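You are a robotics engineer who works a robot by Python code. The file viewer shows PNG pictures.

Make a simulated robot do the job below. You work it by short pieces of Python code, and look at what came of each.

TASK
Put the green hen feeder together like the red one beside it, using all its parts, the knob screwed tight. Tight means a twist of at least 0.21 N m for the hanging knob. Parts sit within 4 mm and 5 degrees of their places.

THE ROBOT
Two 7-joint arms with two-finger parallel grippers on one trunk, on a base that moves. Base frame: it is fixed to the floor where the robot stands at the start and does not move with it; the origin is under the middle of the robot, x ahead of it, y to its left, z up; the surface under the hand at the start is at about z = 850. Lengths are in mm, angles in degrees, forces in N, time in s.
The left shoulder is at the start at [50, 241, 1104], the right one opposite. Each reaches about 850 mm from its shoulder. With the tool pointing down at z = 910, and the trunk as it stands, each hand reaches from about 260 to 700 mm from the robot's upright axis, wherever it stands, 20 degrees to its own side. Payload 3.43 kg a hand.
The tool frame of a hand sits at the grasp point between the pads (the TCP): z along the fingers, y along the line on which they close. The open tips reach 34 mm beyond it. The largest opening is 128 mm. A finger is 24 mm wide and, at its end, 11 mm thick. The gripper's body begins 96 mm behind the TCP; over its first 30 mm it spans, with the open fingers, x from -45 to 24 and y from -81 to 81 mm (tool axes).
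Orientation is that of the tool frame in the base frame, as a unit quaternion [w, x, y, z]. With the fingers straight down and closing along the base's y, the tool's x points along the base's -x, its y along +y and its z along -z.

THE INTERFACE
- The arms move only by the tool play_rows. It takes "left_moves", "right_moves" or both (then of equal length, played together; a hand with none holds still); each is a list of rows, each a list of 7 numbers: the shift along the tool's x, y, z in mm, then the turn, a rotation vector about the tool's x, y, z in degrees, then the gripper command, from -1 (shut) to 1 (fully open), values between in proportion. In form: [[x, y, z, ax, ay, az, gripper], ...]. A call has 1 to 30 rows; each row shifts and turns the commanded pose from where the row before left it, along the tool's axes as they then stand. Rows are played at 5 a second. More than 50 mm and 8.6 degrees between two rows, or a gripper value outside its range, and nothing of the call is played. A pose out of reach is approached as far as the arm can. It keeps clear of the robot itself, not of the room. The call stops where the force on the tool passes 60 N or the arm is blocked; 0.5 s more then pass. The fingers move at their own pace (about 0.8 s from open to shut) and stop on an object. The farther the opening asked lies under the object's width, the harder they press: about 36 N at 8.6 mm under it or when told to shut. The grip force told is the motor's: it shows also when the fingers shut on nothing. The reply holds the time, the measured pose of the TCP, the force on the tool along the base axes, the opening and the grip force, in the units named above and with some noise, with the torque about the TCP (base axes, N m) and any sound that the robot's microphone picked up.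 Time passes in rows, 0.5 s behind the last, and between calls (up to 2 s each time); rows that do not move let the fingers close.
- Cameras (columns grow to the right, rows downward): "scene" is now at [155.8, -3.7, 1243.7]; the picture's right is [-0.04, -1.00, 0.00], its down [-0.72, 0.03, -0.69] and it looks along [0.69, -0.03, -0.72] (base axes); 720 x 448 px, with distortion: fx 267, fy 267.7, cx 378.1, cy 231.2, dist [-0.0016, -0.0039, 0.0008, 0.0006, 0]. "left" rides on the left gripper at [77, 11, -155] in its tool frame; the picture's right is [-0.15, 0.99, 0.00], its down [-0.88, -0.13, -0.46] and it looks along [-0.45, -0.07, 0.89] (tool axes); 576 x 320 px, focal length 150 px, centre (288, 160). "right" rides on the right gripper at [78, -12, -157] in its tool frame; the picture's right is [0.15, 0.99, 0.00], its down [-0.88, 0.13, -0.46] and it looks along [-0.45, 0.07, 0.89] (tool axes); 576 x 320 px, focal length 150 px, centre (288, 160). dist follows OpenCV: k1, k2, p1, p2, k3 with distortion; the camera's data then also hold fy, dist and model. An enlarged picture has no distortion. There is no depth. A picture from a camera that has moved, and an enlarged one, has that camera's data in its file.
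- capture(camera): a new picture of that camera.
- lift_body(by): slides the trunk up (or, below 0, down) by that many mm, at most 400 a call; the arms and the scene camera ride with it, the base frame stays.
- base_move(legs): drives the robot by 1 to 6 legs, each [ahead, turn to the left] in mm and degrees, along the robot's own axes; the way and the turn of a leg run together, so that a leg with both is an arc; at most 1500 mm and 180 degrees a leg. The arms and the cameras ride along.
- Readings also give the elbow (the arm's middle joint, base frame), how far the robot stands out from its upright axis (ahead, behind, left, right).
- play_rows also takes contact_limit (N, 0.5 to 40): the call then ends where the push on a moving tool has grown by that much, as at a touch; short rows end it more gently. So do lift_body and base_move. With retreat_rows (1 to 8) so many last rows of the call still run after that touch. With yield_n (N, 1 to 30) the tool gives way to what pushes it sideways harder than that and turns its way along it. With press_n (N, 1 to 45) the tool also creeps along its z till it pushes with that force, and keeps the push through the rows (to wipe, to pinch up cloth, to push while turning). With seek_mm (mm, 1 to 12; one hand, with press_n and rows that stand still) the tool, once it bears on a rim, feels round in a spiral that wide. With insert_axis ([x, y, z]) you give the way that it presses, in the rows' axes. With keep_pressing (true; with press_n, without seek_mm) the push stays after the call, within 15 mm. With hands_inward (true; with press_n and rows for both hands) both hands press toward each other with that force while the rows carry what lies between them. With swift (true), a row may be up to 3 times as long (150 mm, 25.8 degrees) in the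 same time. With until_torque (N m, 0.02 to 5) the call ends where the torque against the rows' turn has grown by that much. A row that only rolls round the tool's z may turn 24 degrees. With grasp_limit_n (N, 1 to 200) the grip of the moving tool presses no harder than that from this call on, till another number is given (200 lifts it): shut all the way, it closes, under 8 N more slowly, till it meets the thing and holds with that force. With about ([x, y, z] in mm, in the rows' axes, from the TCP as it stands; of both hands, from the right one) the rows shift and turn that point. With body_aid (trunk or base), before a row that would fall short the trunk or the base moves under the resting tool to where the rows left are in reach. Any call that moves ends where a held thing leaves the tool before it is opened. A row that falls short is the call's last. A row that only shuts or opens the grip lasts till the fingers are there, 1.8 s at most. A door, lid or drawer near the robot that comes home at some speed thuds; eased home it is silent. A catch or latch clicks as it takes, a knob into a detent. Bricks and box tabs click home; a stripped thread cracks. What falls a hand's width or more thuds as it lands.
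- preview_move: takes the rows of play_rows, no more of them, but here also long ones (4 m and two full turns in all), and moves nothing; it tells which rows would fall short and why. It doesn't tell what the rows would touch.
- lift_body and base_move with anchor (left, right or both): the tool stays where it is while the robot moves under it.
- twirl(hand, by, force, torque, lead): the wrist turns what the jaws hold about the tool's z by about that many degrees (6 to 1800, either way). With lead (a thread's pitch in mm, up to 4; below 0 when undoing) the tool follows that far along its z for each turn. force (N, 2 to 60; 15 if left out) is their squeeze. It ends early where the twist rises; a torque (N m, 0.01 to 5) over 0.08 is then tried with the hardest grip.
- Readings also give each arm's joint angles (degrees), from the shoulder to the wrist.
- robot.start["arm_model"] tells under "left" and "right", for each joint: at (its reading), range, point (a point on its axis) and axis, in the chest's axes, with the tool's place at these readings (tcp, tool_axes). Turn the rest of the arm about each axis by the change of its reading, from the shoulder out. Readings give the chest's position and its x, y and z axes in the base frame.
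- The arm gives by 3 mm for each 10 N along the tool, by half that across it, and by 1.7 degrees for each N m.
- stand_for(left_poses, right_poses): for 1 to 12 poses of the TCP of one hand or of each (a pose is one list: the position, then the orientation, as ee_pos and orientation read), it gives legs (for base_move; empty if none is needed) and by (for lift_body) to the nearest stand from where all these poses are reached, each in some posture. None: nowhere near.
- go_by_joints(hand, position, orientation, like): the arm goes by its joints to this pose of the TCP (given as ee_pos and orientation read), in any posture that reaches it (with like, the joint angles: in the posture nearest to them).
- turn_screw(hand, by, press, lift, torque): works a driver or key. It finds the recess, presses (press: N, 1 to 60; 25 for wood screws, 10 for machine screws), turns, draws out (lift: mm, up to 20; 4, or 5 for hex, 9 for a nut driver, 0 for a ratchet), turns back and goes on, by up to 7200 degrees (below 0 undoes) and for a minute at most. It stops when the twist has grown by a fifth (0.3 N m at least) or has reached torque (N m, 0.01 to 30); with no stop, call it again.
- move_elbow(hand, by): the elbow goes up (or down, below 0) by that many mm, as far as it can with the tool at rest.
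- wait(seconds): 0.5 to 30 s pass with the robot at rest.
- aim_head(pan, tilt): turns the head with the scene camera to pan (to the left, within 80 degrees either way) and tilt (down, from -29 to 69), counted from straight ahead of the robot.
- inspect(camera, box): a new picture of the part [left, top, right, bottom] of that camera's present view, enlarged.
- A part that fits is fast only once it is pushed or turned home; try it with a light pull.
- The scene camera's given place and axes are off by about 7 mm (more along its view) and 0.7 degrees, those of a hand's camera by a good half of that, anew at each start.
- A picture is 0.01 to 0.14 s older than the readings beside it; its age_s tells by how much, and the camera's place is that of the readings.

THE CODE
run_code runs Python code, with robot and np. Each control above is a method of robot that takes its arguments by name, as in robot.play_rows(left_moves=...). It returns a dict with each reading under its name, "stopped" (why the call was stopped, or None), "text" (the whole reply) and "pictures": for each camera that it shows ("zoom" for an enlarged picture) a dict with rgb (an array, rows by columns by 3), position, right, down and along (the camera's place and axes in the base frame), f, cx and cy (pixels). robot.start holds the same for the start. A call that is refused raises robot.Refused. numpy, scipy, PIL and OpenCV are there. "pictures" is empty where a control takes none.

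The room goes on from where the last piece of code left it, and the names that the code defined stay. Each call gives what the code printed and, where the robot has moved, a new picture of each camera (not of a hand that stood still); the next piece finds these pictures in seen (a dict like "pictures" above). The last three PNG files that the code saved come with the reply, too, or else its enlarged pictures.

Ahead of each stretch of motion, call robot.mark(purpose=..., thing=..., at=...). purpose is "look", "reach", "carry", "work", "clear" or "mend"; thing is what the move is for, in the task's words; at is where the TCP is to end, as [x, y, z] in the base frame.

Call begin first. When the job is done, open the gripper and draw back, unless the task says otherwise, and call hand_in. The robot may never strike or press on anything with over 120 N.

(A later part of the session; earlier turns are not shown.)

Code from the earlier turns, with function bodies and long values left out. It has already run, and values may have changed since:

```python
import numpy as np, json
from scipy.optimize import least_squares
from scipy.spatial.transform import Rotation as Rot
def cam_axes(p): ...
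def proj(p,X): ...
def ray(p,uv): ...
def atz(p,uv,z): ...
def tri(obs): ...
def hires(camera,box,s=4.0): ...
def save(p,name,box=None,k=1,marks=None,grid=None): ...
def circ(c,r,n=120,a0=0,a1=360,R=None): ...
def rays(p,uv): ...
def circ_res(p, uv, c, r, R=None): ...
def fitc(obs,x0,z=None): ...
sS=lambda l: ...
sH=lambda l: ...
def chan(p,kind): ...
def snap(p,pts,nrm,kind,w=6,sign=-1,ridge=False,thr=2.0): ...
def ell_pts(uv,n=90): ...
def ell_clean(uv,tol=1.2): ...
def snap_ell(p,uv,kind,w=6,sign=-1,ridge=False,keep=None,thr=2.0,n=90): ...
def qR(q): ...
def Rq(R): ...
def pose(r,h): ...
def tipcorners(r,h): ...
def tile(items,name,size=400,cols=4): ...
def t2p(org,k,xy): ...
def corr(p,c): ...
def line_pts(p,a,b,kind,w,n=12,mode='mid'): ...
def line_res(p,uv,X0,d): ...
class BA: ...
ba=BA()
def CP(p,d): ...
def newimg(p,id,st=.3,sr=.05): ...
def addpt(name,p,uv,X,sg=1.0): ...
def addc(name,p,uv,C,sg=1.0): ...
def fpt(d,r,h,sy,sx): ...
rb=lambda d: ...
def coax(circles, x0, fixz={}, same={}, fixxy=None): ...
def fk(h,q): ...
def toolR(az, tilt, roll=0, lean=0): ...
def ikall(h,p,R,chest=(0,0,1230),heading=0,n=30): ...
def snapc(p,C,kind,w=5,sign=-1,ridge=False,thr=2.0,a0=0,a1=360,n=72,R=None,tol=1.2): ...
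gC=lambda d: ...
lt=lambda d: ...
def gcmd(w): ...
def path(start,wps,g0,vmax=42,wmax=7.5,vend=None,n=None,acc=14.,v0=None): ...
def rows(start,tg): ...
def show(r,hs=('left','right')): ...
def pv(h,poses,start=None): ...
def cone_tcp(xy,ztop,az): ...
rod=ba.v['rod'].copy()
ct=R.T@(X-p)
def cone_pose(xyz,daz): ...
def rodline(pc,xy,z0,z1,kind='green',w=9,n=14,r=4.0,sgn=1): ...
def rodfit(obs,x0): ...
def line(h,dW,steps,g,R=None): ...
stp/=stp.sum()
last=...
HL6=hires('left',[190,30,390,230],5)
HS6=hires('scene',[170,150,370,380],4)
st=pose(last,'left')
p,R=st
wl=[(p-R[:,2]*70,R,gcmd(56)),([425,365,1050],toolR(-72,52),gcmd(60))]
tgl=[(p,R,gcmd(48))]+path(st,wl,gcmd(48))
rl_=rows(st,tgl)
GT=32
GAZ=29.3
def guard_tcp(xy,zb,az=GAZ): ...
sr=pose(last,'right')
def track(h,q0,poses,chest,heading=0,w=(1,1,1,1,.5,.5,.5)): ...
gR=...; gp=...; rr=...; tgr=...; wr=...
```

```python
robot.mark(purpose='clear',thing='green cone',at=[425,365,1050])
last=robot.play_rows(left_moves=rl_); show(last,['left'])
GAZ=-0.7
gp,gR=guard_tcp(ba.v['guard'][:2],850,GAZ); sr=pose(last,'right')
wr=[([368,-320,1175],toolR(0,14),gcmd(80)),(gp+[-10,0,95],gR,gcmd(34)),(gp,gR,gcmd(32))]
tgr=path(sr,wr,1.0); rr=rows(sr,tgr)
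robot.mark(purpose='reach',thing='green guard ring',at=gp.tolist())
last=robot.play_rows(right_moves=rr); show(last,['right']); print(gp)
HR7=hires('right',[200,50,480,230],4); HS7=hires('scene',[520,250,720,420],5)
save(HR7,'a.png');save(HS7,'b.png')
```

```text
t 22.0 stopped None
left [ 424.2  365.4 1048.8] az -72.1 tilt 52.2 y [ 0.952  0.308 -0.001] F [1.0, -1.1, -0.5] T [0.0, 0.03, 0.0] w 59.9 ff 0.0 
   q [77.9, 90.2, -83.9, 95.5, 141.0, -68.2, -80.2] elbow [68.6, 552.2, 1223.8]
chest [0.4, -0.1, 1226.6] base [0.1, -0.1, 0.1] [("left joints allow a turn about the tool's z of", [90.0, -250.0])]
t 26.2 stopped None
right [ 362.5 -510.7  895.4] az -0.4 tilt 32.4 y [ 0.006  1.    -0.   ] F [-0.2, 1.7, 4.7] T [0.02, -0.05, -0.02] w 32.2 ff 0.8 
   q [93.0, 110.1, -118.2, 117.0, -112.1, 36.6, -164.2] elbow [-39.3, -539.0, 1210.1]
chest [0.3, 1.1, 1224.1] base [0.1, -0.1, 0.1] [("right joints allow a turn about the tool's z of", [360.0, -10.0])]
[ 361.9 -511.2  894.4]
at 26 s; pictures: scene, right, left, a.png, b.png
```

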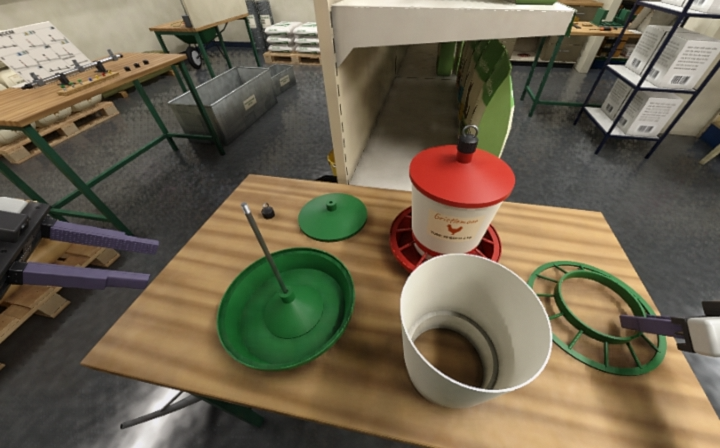

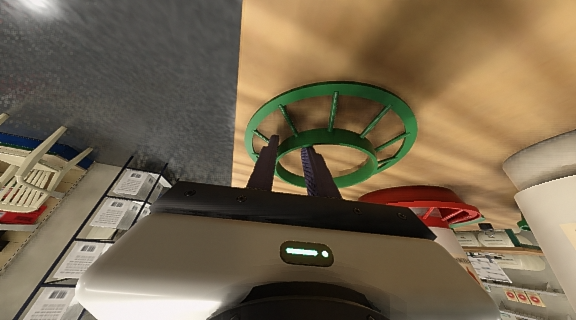

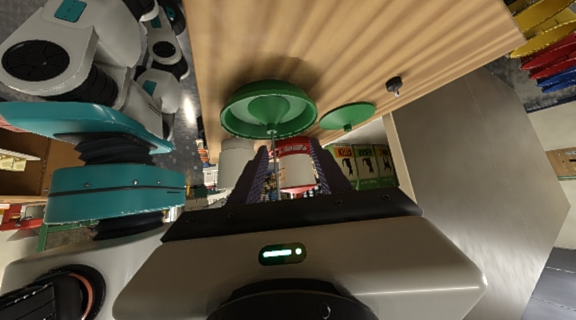

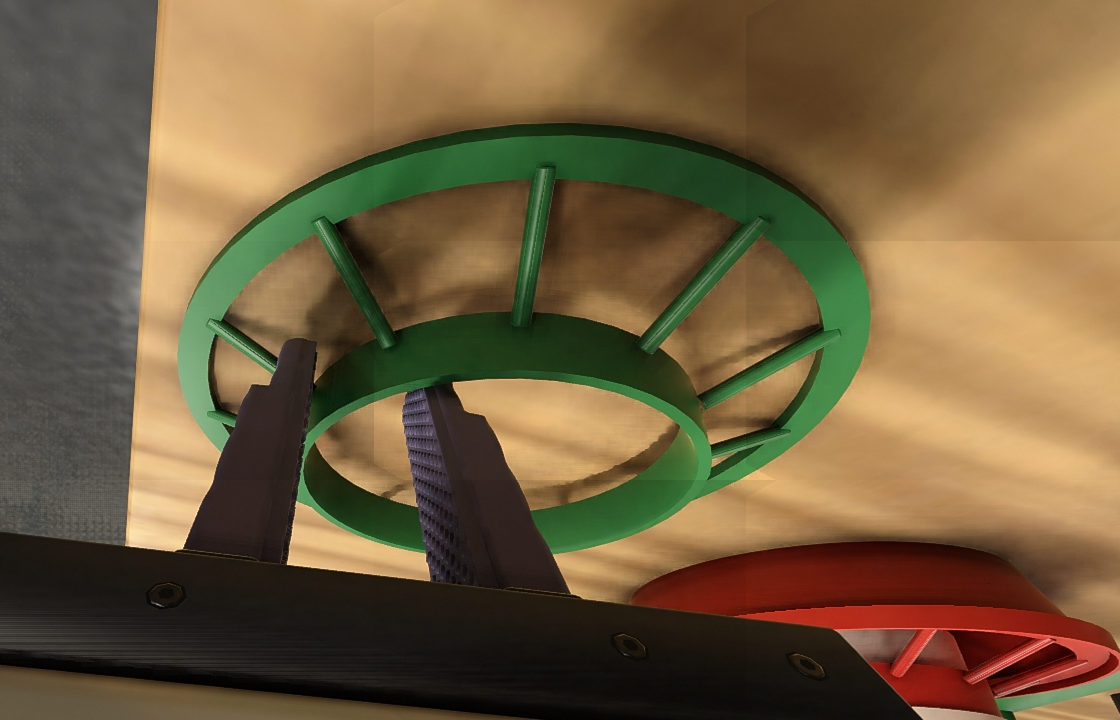

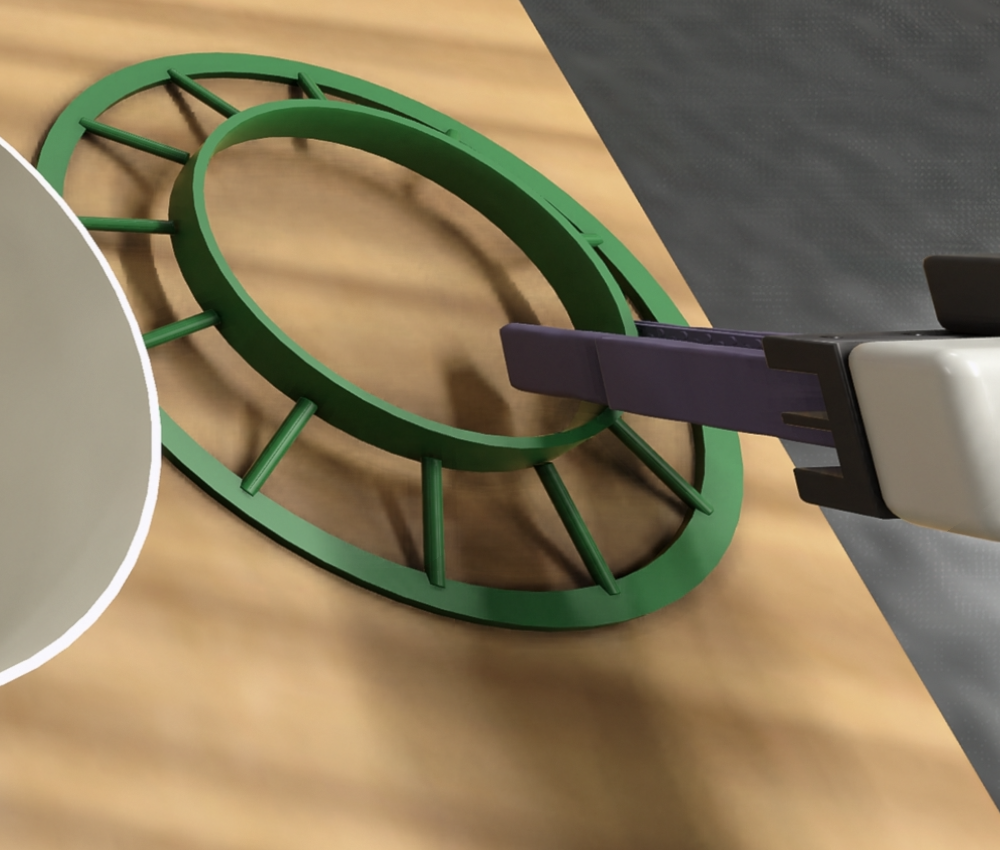

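```python
print(last['text'])
newimg(HR7,'R7',.5,.08); newimg(HS7,'S7',.5)
cR7,cS7=CP(HR7,ba.v),CP(HS7,ba.v)
oR=np.array([(178,355),(215,258),(320,175),(450,133),(570,123),(700,148),(820,220),(871,315),(820,420)])
oS=np.array([(45,140),(110,72),(215,52),(380,85),(560,190),(690,325),(743,470),(690,590),(560,631),(400,600),(250,527)])
eR=snap_ell(HR7,oR,'green',6,keep=lambda q:q[1]<400); eS=snap_ell(HS7,oS,'green',6,keep=lambda q:q[1]<300 and q[0]>50)
xy,d=coax({'out':([(cR7,eR[eR[:,1]<260])],850,126),'outt':([(cS7,eS)],853.5,126),
 'cto':([(cR7,np.array([(303,470),(330,415),(400,382),(500,369),(620,387),(700,435),(711,470),(660,525),(580,551),(350,532)])),(cS7,np.array([(193,190),(225,120),(305,99),(450,137),(570,222),(530,448),(400,420),(280,337)]))],882,77)},[410,-430],same={'outt':'out'},fixz={'out':850,'outt':853.5})
spR=[(546,169),(763,220),(836,334),(320,222),(211,323),(211,414),(788,432)]
P=np.array([atz(cR7,s,855) for s in spR])-[*xy,0]; print(np.degrees(np.arctan2(P[:,1],P[:,0])),np.hypot(P[:,0],P[:,1]))
spS=[(172,73),(82,122),(248,490),(435,584),(614,592),(709,511),(302,76)]
P=np.array([atz(cS7,s,855) for s in spS])-[*xy,0]; print(np.degrees(np.arctan2(P[:,1],P[:,0])),np.hypot(P[:,0],P[:,1]))
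print(tipcorners(last,'right'))
save(HR7,'a.png',box=[150,250,550,600],k=3,marks=[(proj(cR7,tipcorners(last,'right')),(255,0,0))])
```

```text
t: 26.2
left_ee_pos: [424.6, 365.7, 1048.6]
left_orientation: [0.356, 0.529, 0.726, -0.259]
left_contact_force: [-0.1, -0.4, 0.4]
left_torque: [-0.03, 0.02, -0.01]
left_grip_width: 59.9
left_finger_force: 0.0
left_joint angles: [78.1, 90.1, -83.7, 95.4, 140.9, -68.3, -79.9]
left_elbow: [67.2, 551.2, 1225.0]
right_ee_pos: [362.5, -510.7, 895.4]
right_orientation: [0.279, 0.003, 0.96, -0.001]
right_contact_force: [-0.2, 1.7, 4.7]
right_torque: [0.02, -0.05, -0.02]
right_grip_width: 32.2
right_finger_force: 0.8
right_joint angles: [93.0, 110.1, -118.2, 117.0, -112.1, 36.6, -164.2]
right_elbow: [-39.3, -539.0, 1210.1]
right joints allow a turn about the tool's z of: [360.0, -10.0]
trunk travel left (down, up): [-398.0, 3.0]
robot x, y, heading: [0.1, -0.1, 0.1]
stands out: [475.0, 280.0, 612.0, 594.0]
chest position: [0.3, 1.1, 1224.1]
chest axes: [[1.0, 0.0, 0.0003], [0.0, 1.0, -0.0005], [-0.0003, 0.0005, 1.0]]
head pan, tilt: [-2.4, 46.3]
xy [ 414.4 -455.8] {'out': [850.0, 125.2], 'outt': [853.5, 125.2], 'cto': [886.3, 75.5]} rms 1.65
[-169.7  160.   129.4 -139.3 -109.2  -79.3   99.7] [116.3 116.9 117.5 116.3 117.1 117.7 119.2]
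[  11.    41.2  130.6  159.9 -169.9 -140.3  -19.3] [115.  116.2 117.2 118.  117.8 117.8 115. ]
[[ 370.7 -494.7  860.3]
 [ 391.  -494.8  873.1]
 [ 370.8 -483.7  860.3]
 [ 391.  -483.8  873.1]
 [ 370.5 -526.9  860.3]
 [ 390.8 -527.   873.1]
 [ 370.4 -537.9  860.3]
 [ 390.7 -538.   873.1]]
at 26 s; pictures: a.png
```

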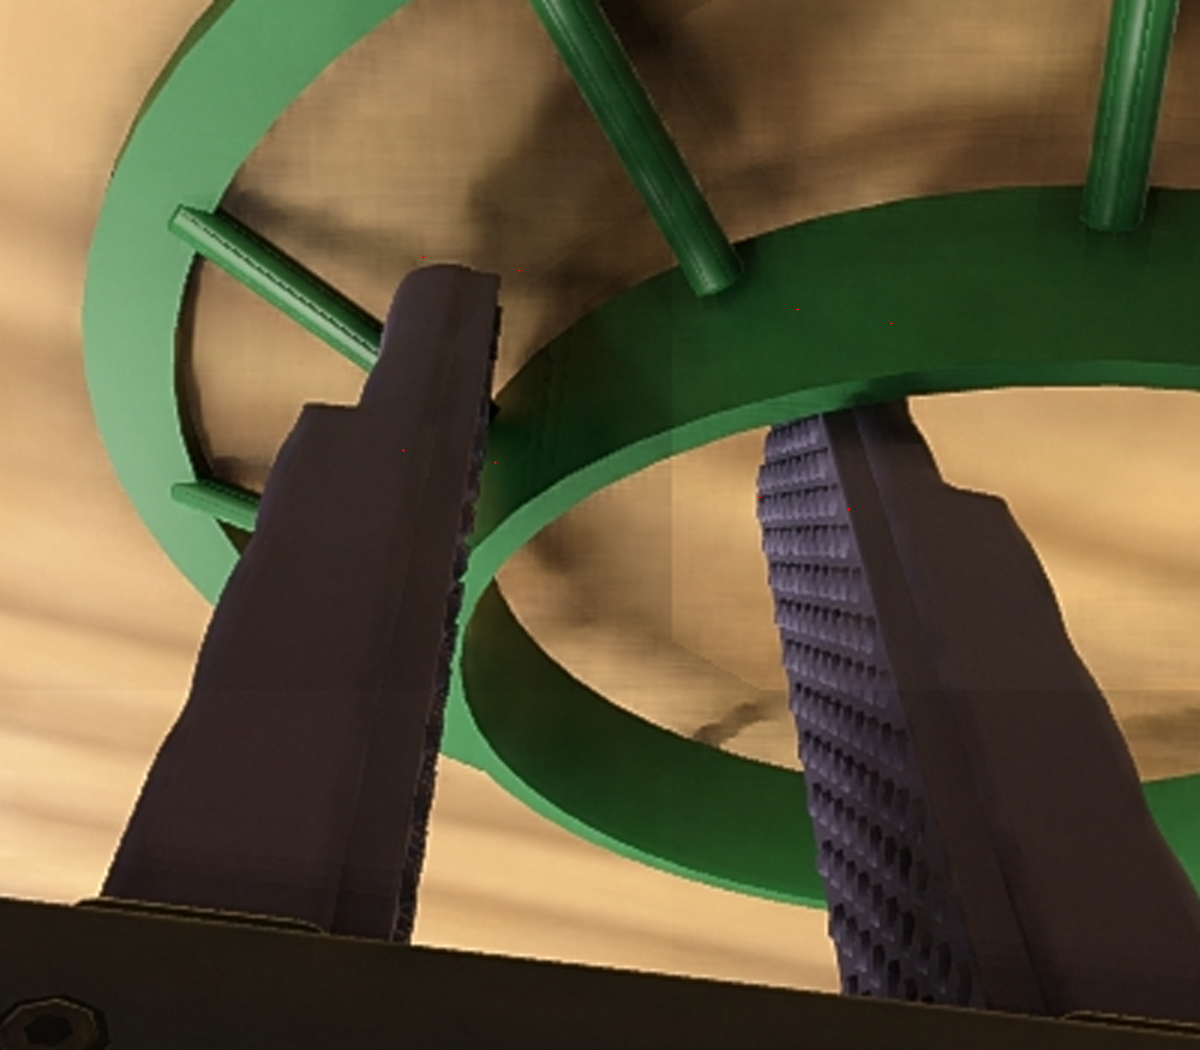

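```python
def guard_tcp(xy,zb,az):
    a=np.radians(az); R=toolR(az,GT)
    g=np.array([xy[0]+73.7*np.sin(a),xy[1]-73.7*np.cos(a)])-11*np.array([np.cos(a),np.sin(a)])
    return np.array([*g,zb+49.]),R
gxy=np.array([414.4,-455.8]); GAZ=-34.4
gp,gR=guard_tcp(gxy,850,GAZ); sr=pose(last,'right'); print(gp,sr[0])
# the commanded pose is the one asked for last
sr=(np.array([362.2,-511.0,894.6]),toolR(-0.6,32.2))
tgr=path(sr,[((sr[0]+gp)/2+[0,0,3],toolR(-12,GT),gcmd(32)),(gp,gR,gcmd(32))],gcmd(32),wmax=6); rr=rows(sr,tgr)
print(len(rr),robot.preview_move(right_moves=rr)['text'])
robot.mark(purpose='mend',thing='green guard ring',at=gp.tolist())
last=robot.play_rows(right_moves=rr); show(last,['right']); print(gp)
HR8=hires('right',[200,50,480,230],4); HS8=hires('scene',[520,250,720,420],5)
save(HR8,'a.png');save(HS8,'b.png')
```

```text
[ 363.7 -510.4  899. ] [ 362.5 -510.7  895.4]
10 every row is in reach
t 28.5 stopped None
right [ 363.6 -511.4  897.7] az -34.3 tilt 32.1 y [0.566 0.824 0.002] F [0.4, 0.0, -0.5] T [0.02, -0.05, 0.01] w 32.0 ff 0.1 
   q [98.0, 102.3, -124.0, 124.9, -140.4, 57.5, -104.1] elbow [3.3, -548.8, 1206.7]
chest [0.6, 0.6, 1224.1] base [0.1, -0.1, 0.1] [("right joints allow a turn about the tool's z of", [280.0, -70.0])]
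[ 363.7 -510.4  899. ]
at 29 s; pictures: scene, right, a.png, b.png
```

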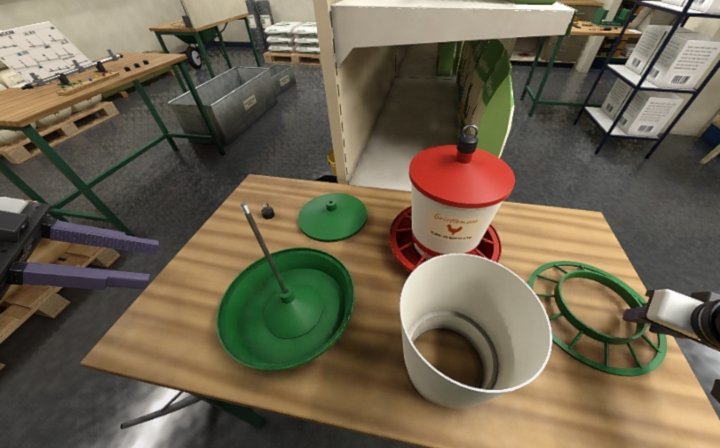

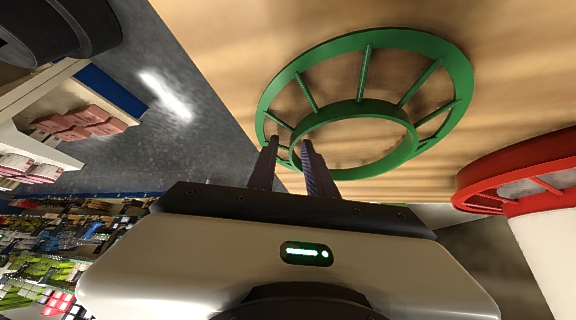

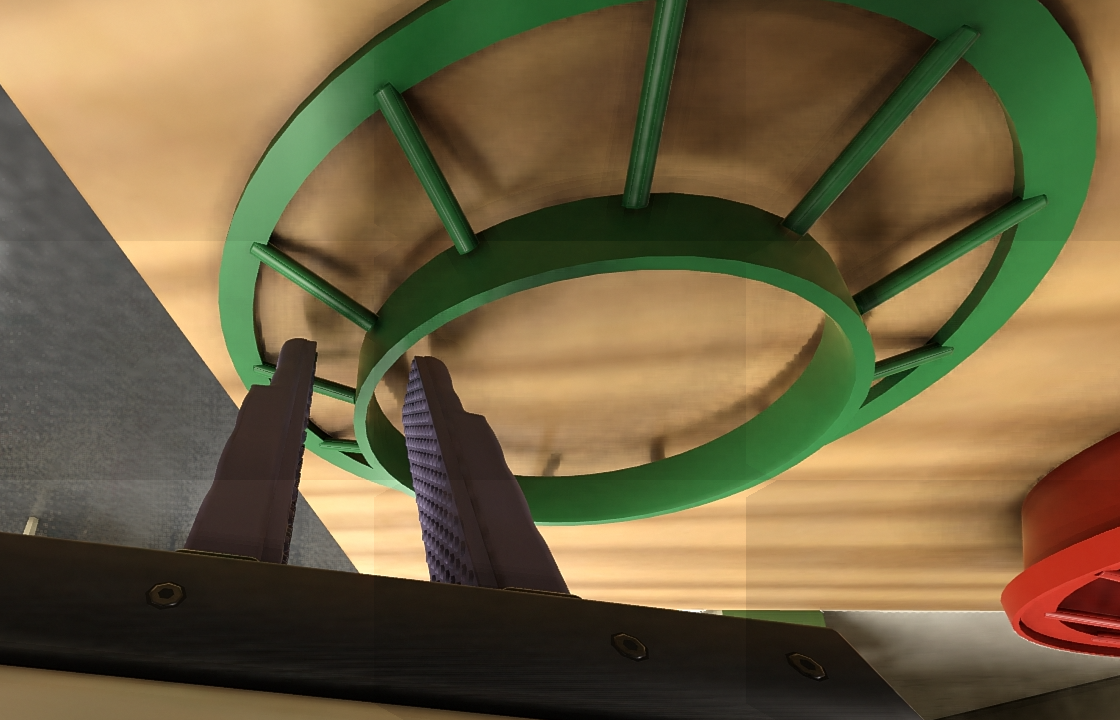

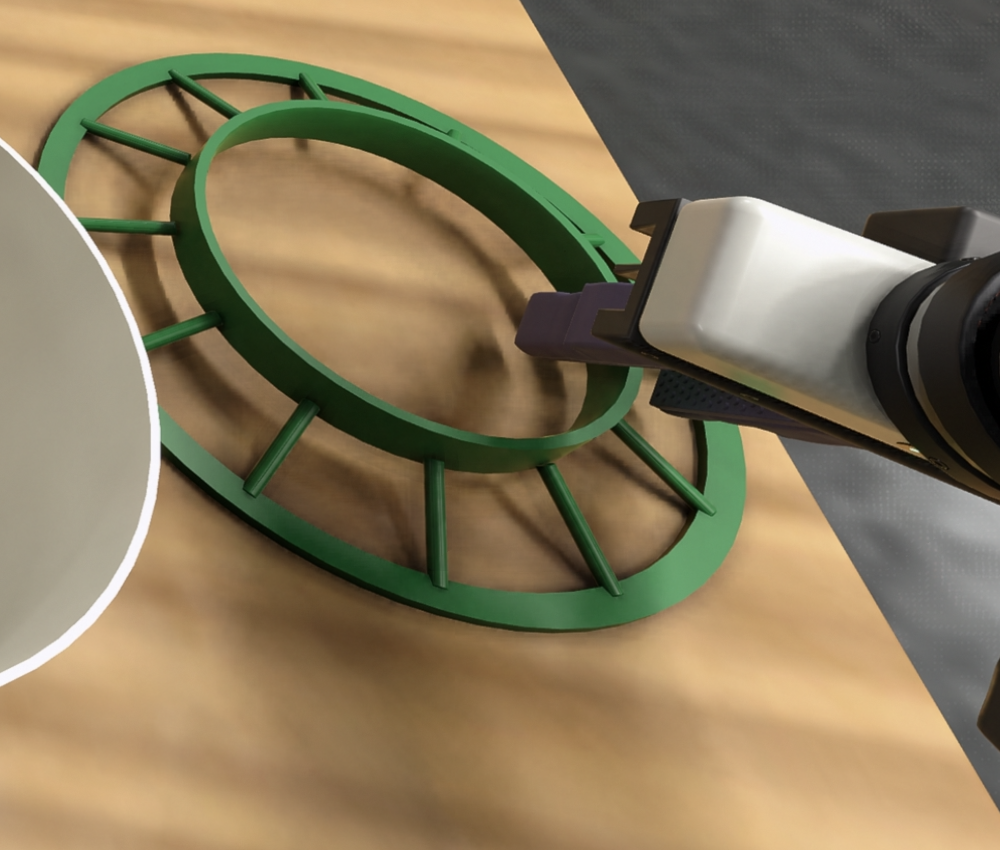

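```python
HR8=hires('right',[230,15,490,200],4); newimg(HR8,'R8',.5,.08); cR8=CP(HR8,ba.v)
def cmodel(pc,c,R,spec): return [(proj(pc,circ(np.array(c)+R[:,2]*z,r,90,R=R)),col) for z,r,col in spec]
def snap3(pc,c,R,r,kind,w,sign,a0,a1,n=40,thr=1.5,ridge=False):
    P=proj(pc,circ(c,r,n,a0,a1,R)); Q=proj(pc,circ(c,r,n,a0+.1,a1+.1,R)); O=proj(pc,circ(c,r+.5,n,a0,a1,R))
    T=Q-P;T/=np.linalg.norm(T,axis=1)[:,None];N=np.stack([-T[:,1],T[:,0]],1); N*=np.sign(((O-P)*N).sum(1))[:,None]
    return snap(pc,P,N,kind,w,sign,ridge,thr)
I3=np.eye(3)
e1=snap3(cR8,[*gxy,850],I3,125.3,'green',8,-1,100,225)     # outer bottom edge, near side
e2=snap3(cR8,[*gxy,886],I3,75.5,'green',7,-1,-20,50)       # collar top outer, far side
e3=snap3(cR8,[*gxy,886],I3,71.5,'green',7,1,110,200)       # collar top inner, near side
e4=snap3(cR8,[*gxy,866],I3,71.5,'green',7,1,-30,70)        # collar bottom inner, far side
e5=snap3(cR8,[*gxy,866],I3,75.5,'green',7,-1,110,210)      # collar bottom outer, near side
e6=snap3(cR8,[*gxy,853.5],I3,114.5,'green',7,1,100,225)    # flat ring inner top, near side
print([len(e) for e in(e1,e2,e3,e4,e5,e6)])
save(HR8,'a.png',k=1.3,marks=[(e,(255,0,0)) for e in(e1,e2,e3,e4,e5,e6)])
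p,R=pose(last,'right')
robot.mark(purpose='reach',thing='green guard ring',at=p.tolist())
last=robot.play_rows(right_moves=[[0,0,0,0,0,0,-1]]); show(last,['right'])
HR9=hires('right',[230,15,490,200],4)
save(HR9,'b.png',k=1.3,marks=[(e,(255,0,0)) for e in(e1,e2,e3,e4,e5,e6)])
```

```text
[26, 40, 2, 10, 20, 34]
t 29.5 stopped None
right [ 363.6 -511.6  897.9] az -34.7 tilt 32.1 y [ 0.567  0.824 -0.002] F [-0.5, 0.6, 0.6] T [-0.11, 0.05, -0.02] w 5.2 ff 36.3 
   q [98.0, 102.2, -124.0, 125.0, -140.5, 57.8, -104.0] elbow [5.8, -550.8, 1207.0]
chest [0.6, 0.6, 1224.1] base [0.1, -0.1, 0.1] [('left_mean force', [0.46, 0.05, 0.29]), ('right_mean force', [-0.1, 0.04, 0.14]), ("right joints allow a turn about the tool's z of", [280.0, -70.0])]
at 30 s; pictures: scene, right, a.png, b.png
```

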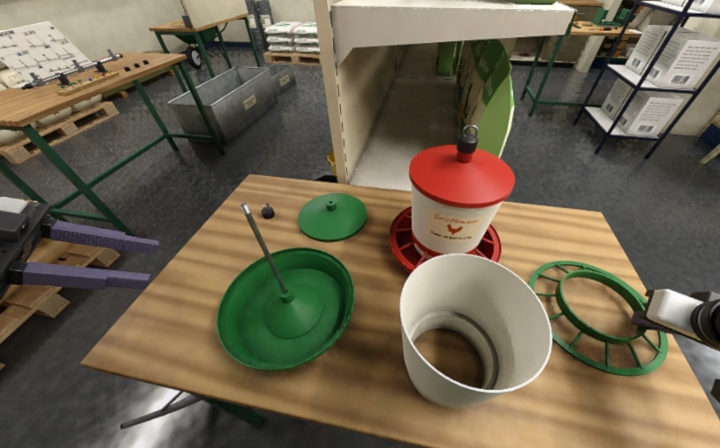

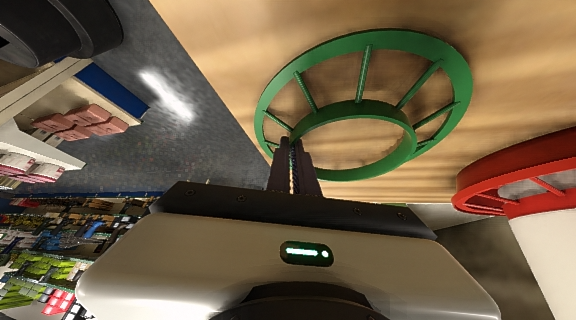

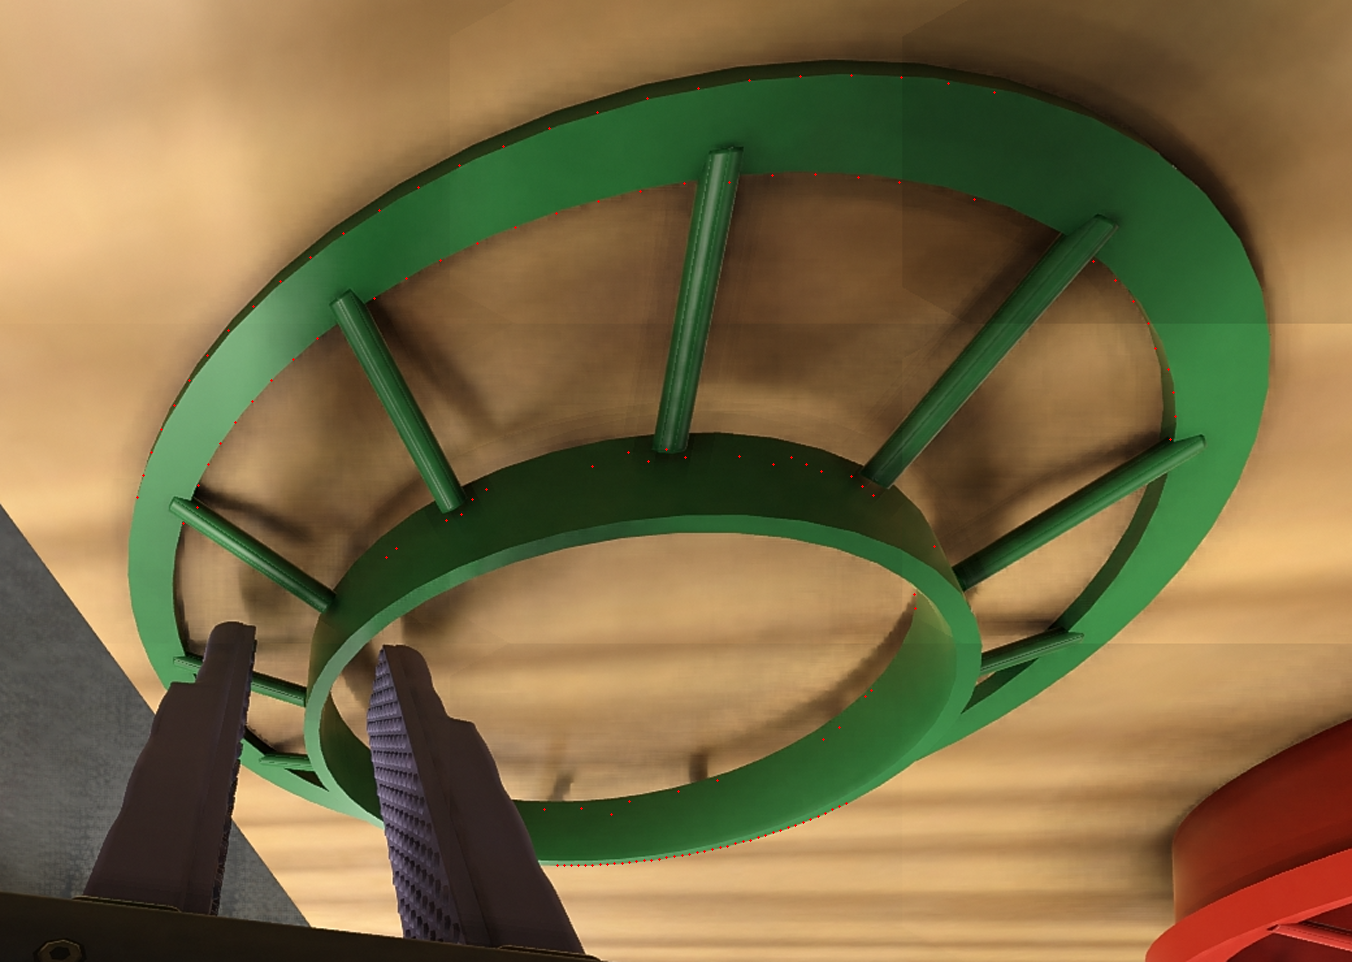

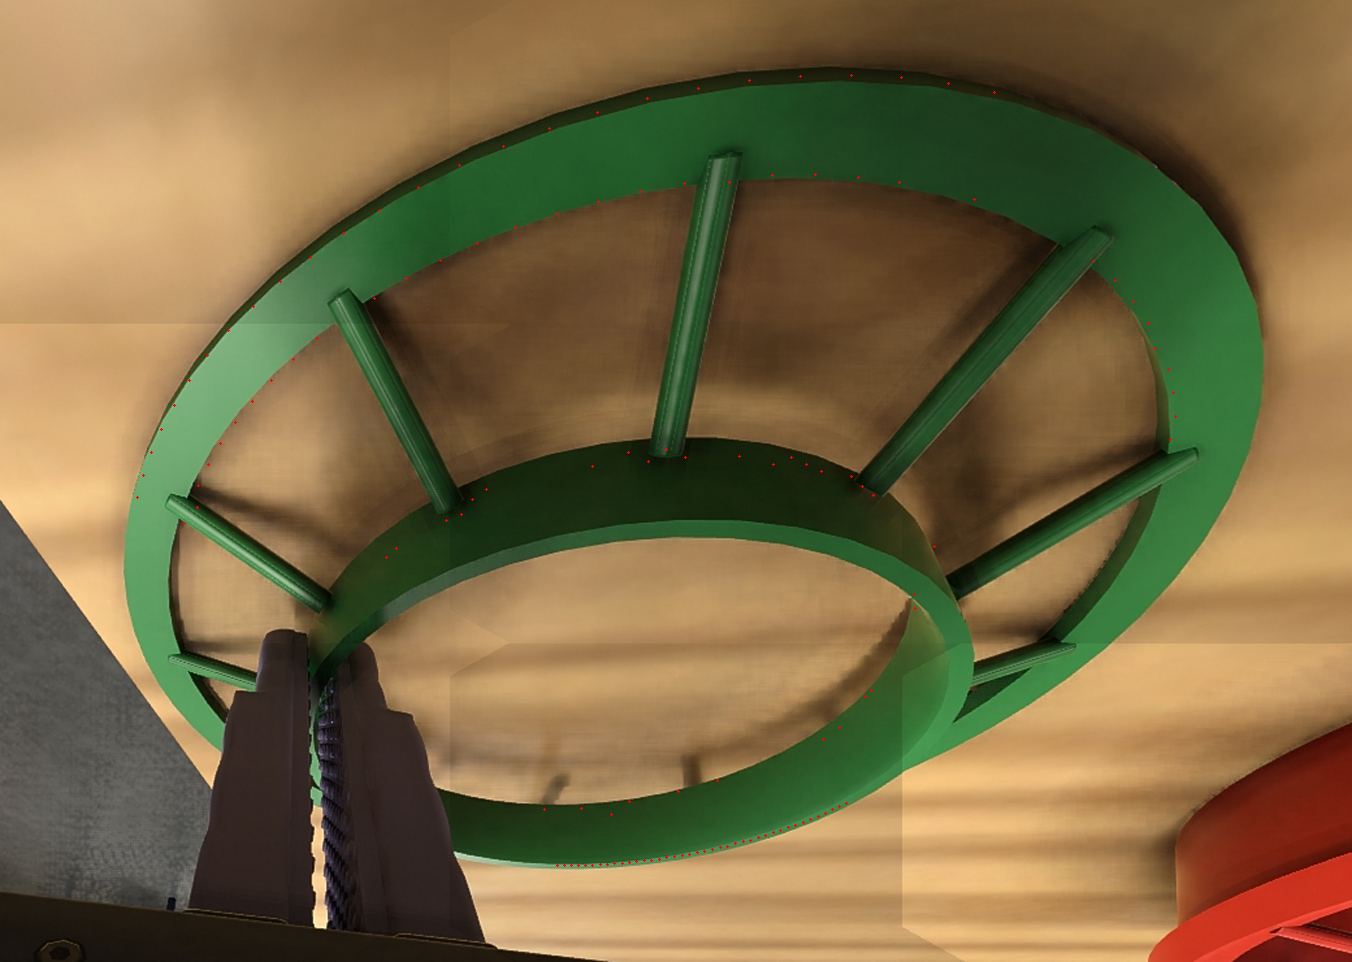

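```python
def jspeed(h,tg,q0=None,r=None):
    r=r or last
    q0=r[h+'_joint angles'] if q0 is None else q0
    t_=track(h,q0,[(a,b) for a,b,c in tg],np.array(r['chest position']),r['robot x, y, heading'][2]); Q=np.array([q0]+[a for a,b in t_])
    return Q,np.array([b for a,b in t_])
# the earlier approach, for reference
s0=(np.array([354,-119.3,1238.2]),toolR(0,0)); g0,R0_=np.array([361.9,-511.2,894.4]),toolR(-.7,32)
tg0=path(s0,[([368,-320,1175],toolR(0,14),0),(g0+[-10,0,95],R0_,0),(g0,R0_,0)],1.0)
Q,_=jspeed('right',tg0,[112.8,30.4,-69.1,102.8,-60.9,115.1,-97.1]); print(np.abs(np.diff(Q,axis=0)).max(1)); print(Q[8:]); print(np.array([a for a,b,c in tg0])[8:])
# pan now
HS9=hires('scene',[190,190,370,390],5); HL9=hires('left',[200,60,420,200],5)
newimg(HS9,'S9',.5);newimg(HL9,'L9',.5,.08); cS9,cL9=CP(HS9,ba.v),CP(HL9,ba.v)
rl=rodline(cL9,rod,950,1010,w=5); rs=rodline(cS9,rod,950,1115,w=7); print(rl[:,2],rs[:,2]); print(rodfit([(cL9,rl),(cS9,rs)],rod[:2]))
ep=snapc(HS9,ba.v['pan'],'green',7,a0=-70,a1=130,n=40); epl=snapc(HL9,ba.v['pan'],'green',6,a0=-170,a1=10,n=40)
coax({'rim':([(cS9,ep),(cL9,epl)],899.2,129.4)},rod[:2])
save(HL9,'a.png',marks=[(rl[:,:2],(255,0,0)),(epl,(255,0,255))]); save(HS9,'b.png',marks=[(rs[:,:2],(255,0,0)),(ep,(255,0,255))])
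```

```text
[ 2.6  4.7  7.3  8.1  8.5  8.9  9.3  9.4  9.   9.2 10.1 10.5  9.5  6.7
  5.1  3.7  2.4  1.2]
[[ 100.7   89.1  -70.   127.   -83.3   99.1 -141.4]
 [  98.4   98.   -73.1  128.1  -86.8   91.1 -149.3]
 [  96.   105.9  -77.3  128.1  -89.9   81.9 -156.8]
 [  93.4  112.2  -82.5  127.1  -92.5   71.8 -163.5]
 [  90.5  116.1  -88.6  125.3  -94.9   61.3 -168.7]
 [  87.5  116.9  -94.8  123.7  -98.1   51.8 -170.3]
 [  85.   115.3  -99.9  122.4 -102.3   45.1 -168.4]
 [  83.1  113.  -103.8  120.7 -106.    40.  -165.9]
 [  81.8  110.9 -106.5  119.  -109.    36.3 -163.5]
 [  81.   109.3 -108.3  117.8 -111.1   33.9 -161.7]
 [  80.6  108.6 -109.2  117.2 -112.1   32.7 -160.7]]
[[ 362.6 -415.6 1117.8]
 [ 359.4 -447.8 1092.4]
 [ 356.2 -477.  1063.7]
 [ 353.3 -500.4 1030.1]
 [ 351.9 -511.1  992.4]
 [ 353.5 -511.2  959.3]
 [ 356.6 -511.2  933.1]
 [ 359.2 -511.2  913.5]
 [ 361.  -511.2  900.6]
 [ 361.9 -511.2  894.4]]
[3.7 4.  3.9 4.2 4.2 4.2 4.2 3.9 4.4 4.1 4.1 3.8 3.8 3.8] [3.8 3.9 3.9 4.  4.  4.  4.2 3.9 3.9 3.9 3.9 3.9 3.9 3.9]
(array([439.4, 160.1]), np.float64(0.15954934975771273))
xy [438.6 159.6] {'rim': [902.1, 128.7]} rms 0.90
at 30 s; pictures: a.png, b.png
```

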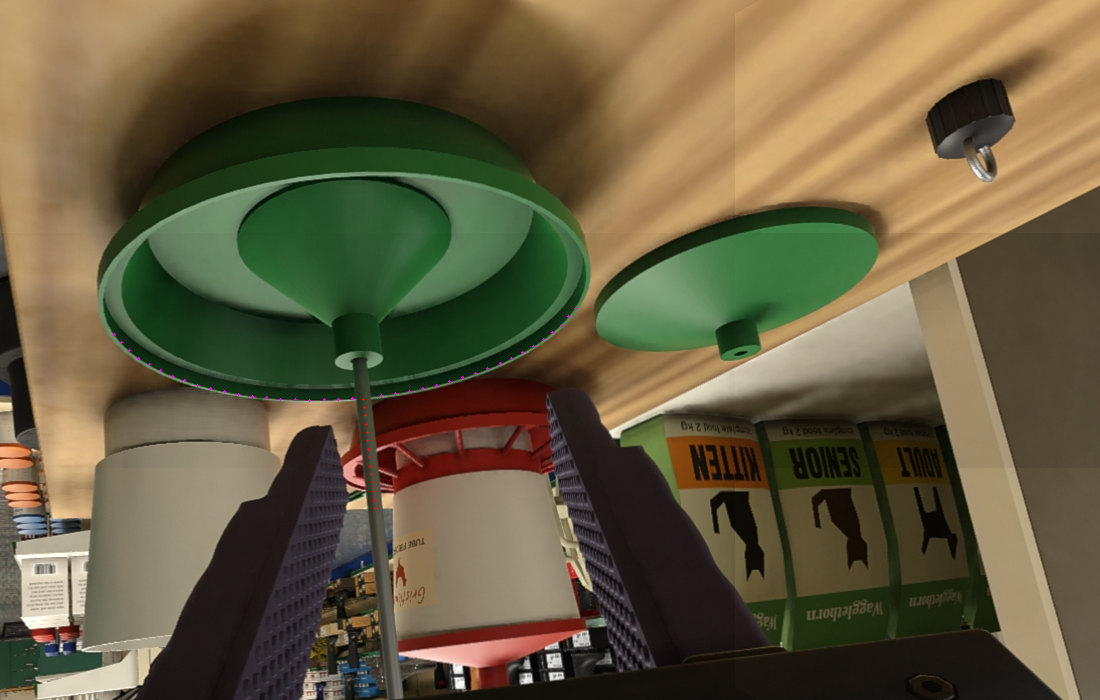

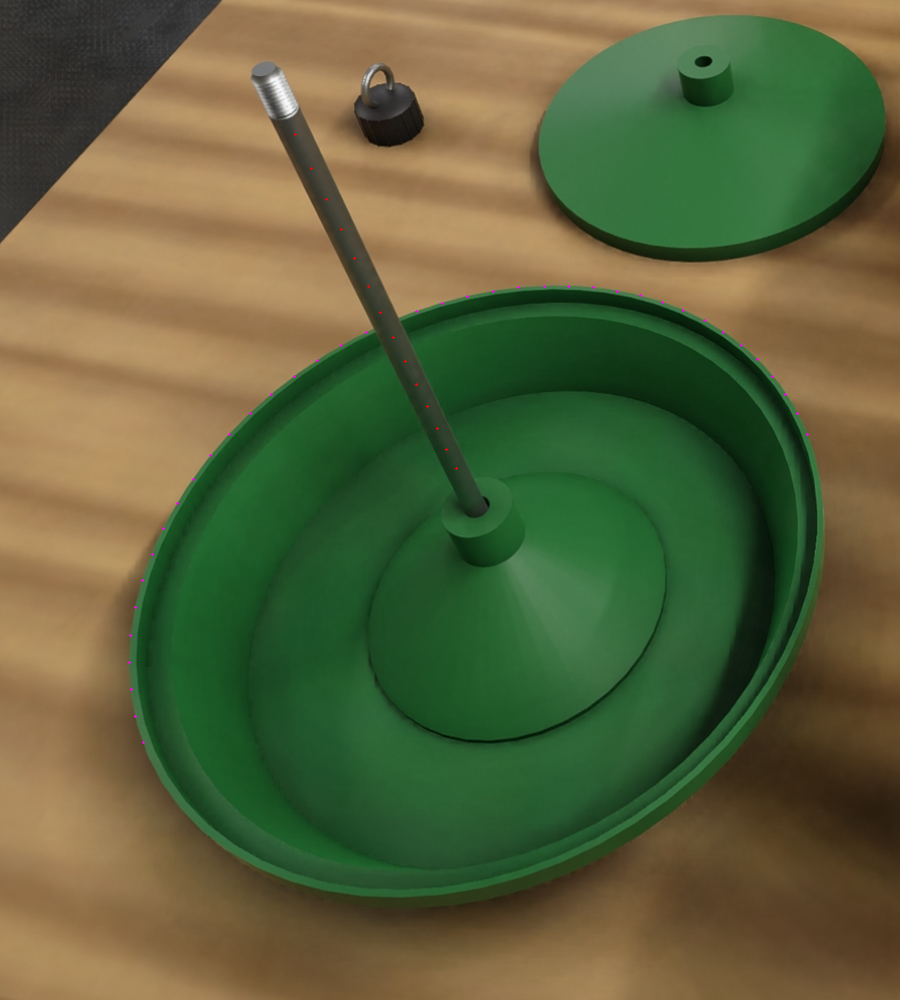

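```python
rod[:2]=[439.2,160.0]
p,R=pose(last,'right'); RG0=R.copy(); gc_t=R.T@(np.array([*gxy,850])-p); print(gc_t)
def gpose(c,daz):
    Q=Rot.from_euler('z',daz,degrees=True).as_matrix()@RG0; return np.array(c,float)-Q@gc_t,Q
st=(p,R)
wps=[(*gpose([420,-455,920],0),-1),(*gpose([425,-400,1090],18),-1),(*gpose([405,-240,1170],40),-1),(*gpose([408,-40,1180],52),-1),(*gpose([*rod[:2],1170],58),-1)]
tg=path(st,wps,-1,vmax=36,wmax=6); print(len(tg))
Q,EL=jspeed('right',tg)
for (a,b,c),q,e in zip(tg,Q[1:],EL): print(a+b@gc_t,q,e)
rw=rows(st,tg); print(robot.preview_move(right_moves=rw)['text'])
```

```text
[16.7 74.9 45.9]
27
[ 415.2 -455.8  862.4] [  99.1  103.9 -122.1  126.2 -138.3   59.8 -106.6] [  -4.1 -545.5 1204.5]
[ 417.1 -455.5  888. ] [ 101.3  105.5 -118.4  127.8 -133.9   63.9 -110.7] [ -11.1 -544.  1201.9]
[ 420.2 -454.9  922.5] [ 104.6  106.5 -113.6  129.2 -128.2   69.8 -115. ] [ -14.6 -543.  1198.7]
[ 423.2 -451.1  957.1] [ 108.   106.5 -108.9  129.7 -122.5   75.1 -119.5] [ -13.  -543.2 1196.4]
[ 425.4 -443.2  991.3] [ 111.3  105.7 -104.4  129.5 -116.8   79.8 -124.6] [  -7.5 -544.2 1195.7]
[ 426.7 -432.2 1024.9] [ 114.6  104.1 -100.3  128.6 -111.1   83.9 -129.7] [   1.6 -546.  1197.3]
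[ 426.8 -418.3 1057.7] [ 117.8  101.8  -96.6  127.1 -105.5   87.7 -134.6] [  13.8 -548.  1201.6]
[ 425.1 -400.6 1089.1] [ 120.7   98.8  -93.4  125.4 -100.1   91.  -138.9] [  28.1 -549.9 1208.8]
[ 421.1 -374.7 1114.8] [ 123.    95.4  -91.   124.8  -95.3   93.5 -141. ] [  43.8 -551.  1218.6]
[ 416.5 -344.1 1134.5] [ 124.7   91.7  -89.2  125.1  -91.1   95.  -141. ] [  60.4 -550.9 1230.5]
[ 412.1 -311.6 1150.2] [ 126.    87.6  -87.9  125.5  -87.5   95.6 -140. ] [  77.9 -549.3 1244.1]
[ 408.1 -278.1 1162.2] [ 127.    83.1  -87.   125.9  -84.4   95.5 -138.3] [  96.3 -545.8 1259.1]
[ 405.2 -243.7 1169.6] [ 127.4   78.4  -86.6  126.5  -82.2   94.4 -135.7] [ 115.7 -540.  1274.7]
[ 403.8 -208.8 1172.8] [ 127.5   73.3  -86.5  127.1  -80.9   92.8 -132.5] [ 136.4 -531.6 1290.7]
[ 403.3 -174.2 1175.4] [ 127.5   67.8  -86.5  127.1  -80.2   91.1 -129. ] [ 158.3 -519.8 1307.5]
[ 403.5 -139.6 1177.4] [ 127.4   61.9  -86.6  126.5  -79.9   89.3 -125.6] [ 180.7 -504.3 1324.3]
[ 404.4 -105.1 1178.8] [ 127.2   55.7  -86.7  125.3  -80.    87.6 -122.3] [ 202.9 -485.2 1340.5]
[ 406.   -70.6 1179.7] [ 127.    49.4  -87.   123.4  -80.4   86.  -119.4] [ 223.9 -462.6 1355.4]
[ 408.3  -36.2 1180. ] [ 126.7   43.   -87.3  120.9  -81.1   84.6 -116.9] [ 243.3 -437.2 1368.4]
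[ 411.5   -1.9 1179.6] [ 126.4   36.7  -87.7  117.7  -81.9   83.2 -115. ] [ 260.6 -409.5 1379.1]
[ 415.7   32.2 1178.7] [ 125.9   30.5  -88.2  113.8  -82.8   81.9 -113.8] [ 275.6 -380.1 1387.2]
[ 420.8   66.2 1177.2] [ 125.4   24.3  -88.7  109.3  -83.6   80.7 -113.2] [ 288.  -349.5 1392.7]
[ 426.3   97.8 1175.3] [ 124.8   18.6  -89.2  104.5  -84.4   79.7 -113.2] [ 297.4 -320.2 1395.7]
[ 431.2  122.9 1173.4] [ 124.3   14.1  -89.6  100.2  -84.9   79.  -113.5] [ 303.4 -296.3 1396.5]
[ 435.1  141.6 1171.8] [ 123.9   10.7  -89.9   96.8  -85.3   78.5 -113.9] [ 306.9 -278.2 1396.3]
[ 437.8  154.  1170.6] [ 123.7    8.5  -90.1   94.4  -85.5   78.2 -114.3] [ 308.7 -266.1 1395.7]
[ 439.2  160.  1170. ] [ 123.5    7.4  -90.2   93.2  -85.6   78.  -114.5] [ 309.5 -260.1 1395.4]
every row is in reach
at 30 s; pictures: scene
```

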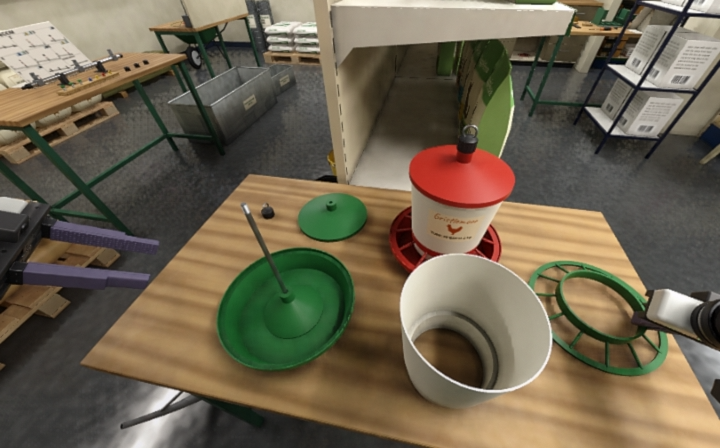

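```python
robot.mark(purpose='carry',thing='green guard ring',at=tg[-1][0].tolist())
last=robot.play_rows(right_moves=rw); show(last,['right']); print(tg[-1][0])
HR10=hires('right',[230,15,490,200],4); HS10=hires('scene',[90,60,400,300],4)
save(HR10,'a.png',k=1.3); save(HS10,'b.png')
```

```text
t 35.4 stopped None
right [ 460.8   84.8 1219.9] az 24.1 tilt 32.4 y [-0.404  0.915  0.003] F [0.0, -0.2, 0.2] T [-0.05, -0.03, 0.03] w 5.2 ff 36.0 
   q [119.8, 7.5, -86.2, 93.3, -89.0, 81.2, -114.7] elbow [318.4, -262.0, 1382.2]
chest [0.1, -0.6, 1225.8] base [0.1, -0.1, 0.1] [("right joints allow a turn about the tool's z of", [290.0, -50.0])]
[ 459.6   87.3 1217.9]
at 35 s; pictures: scene, right, a.png, b.png
```

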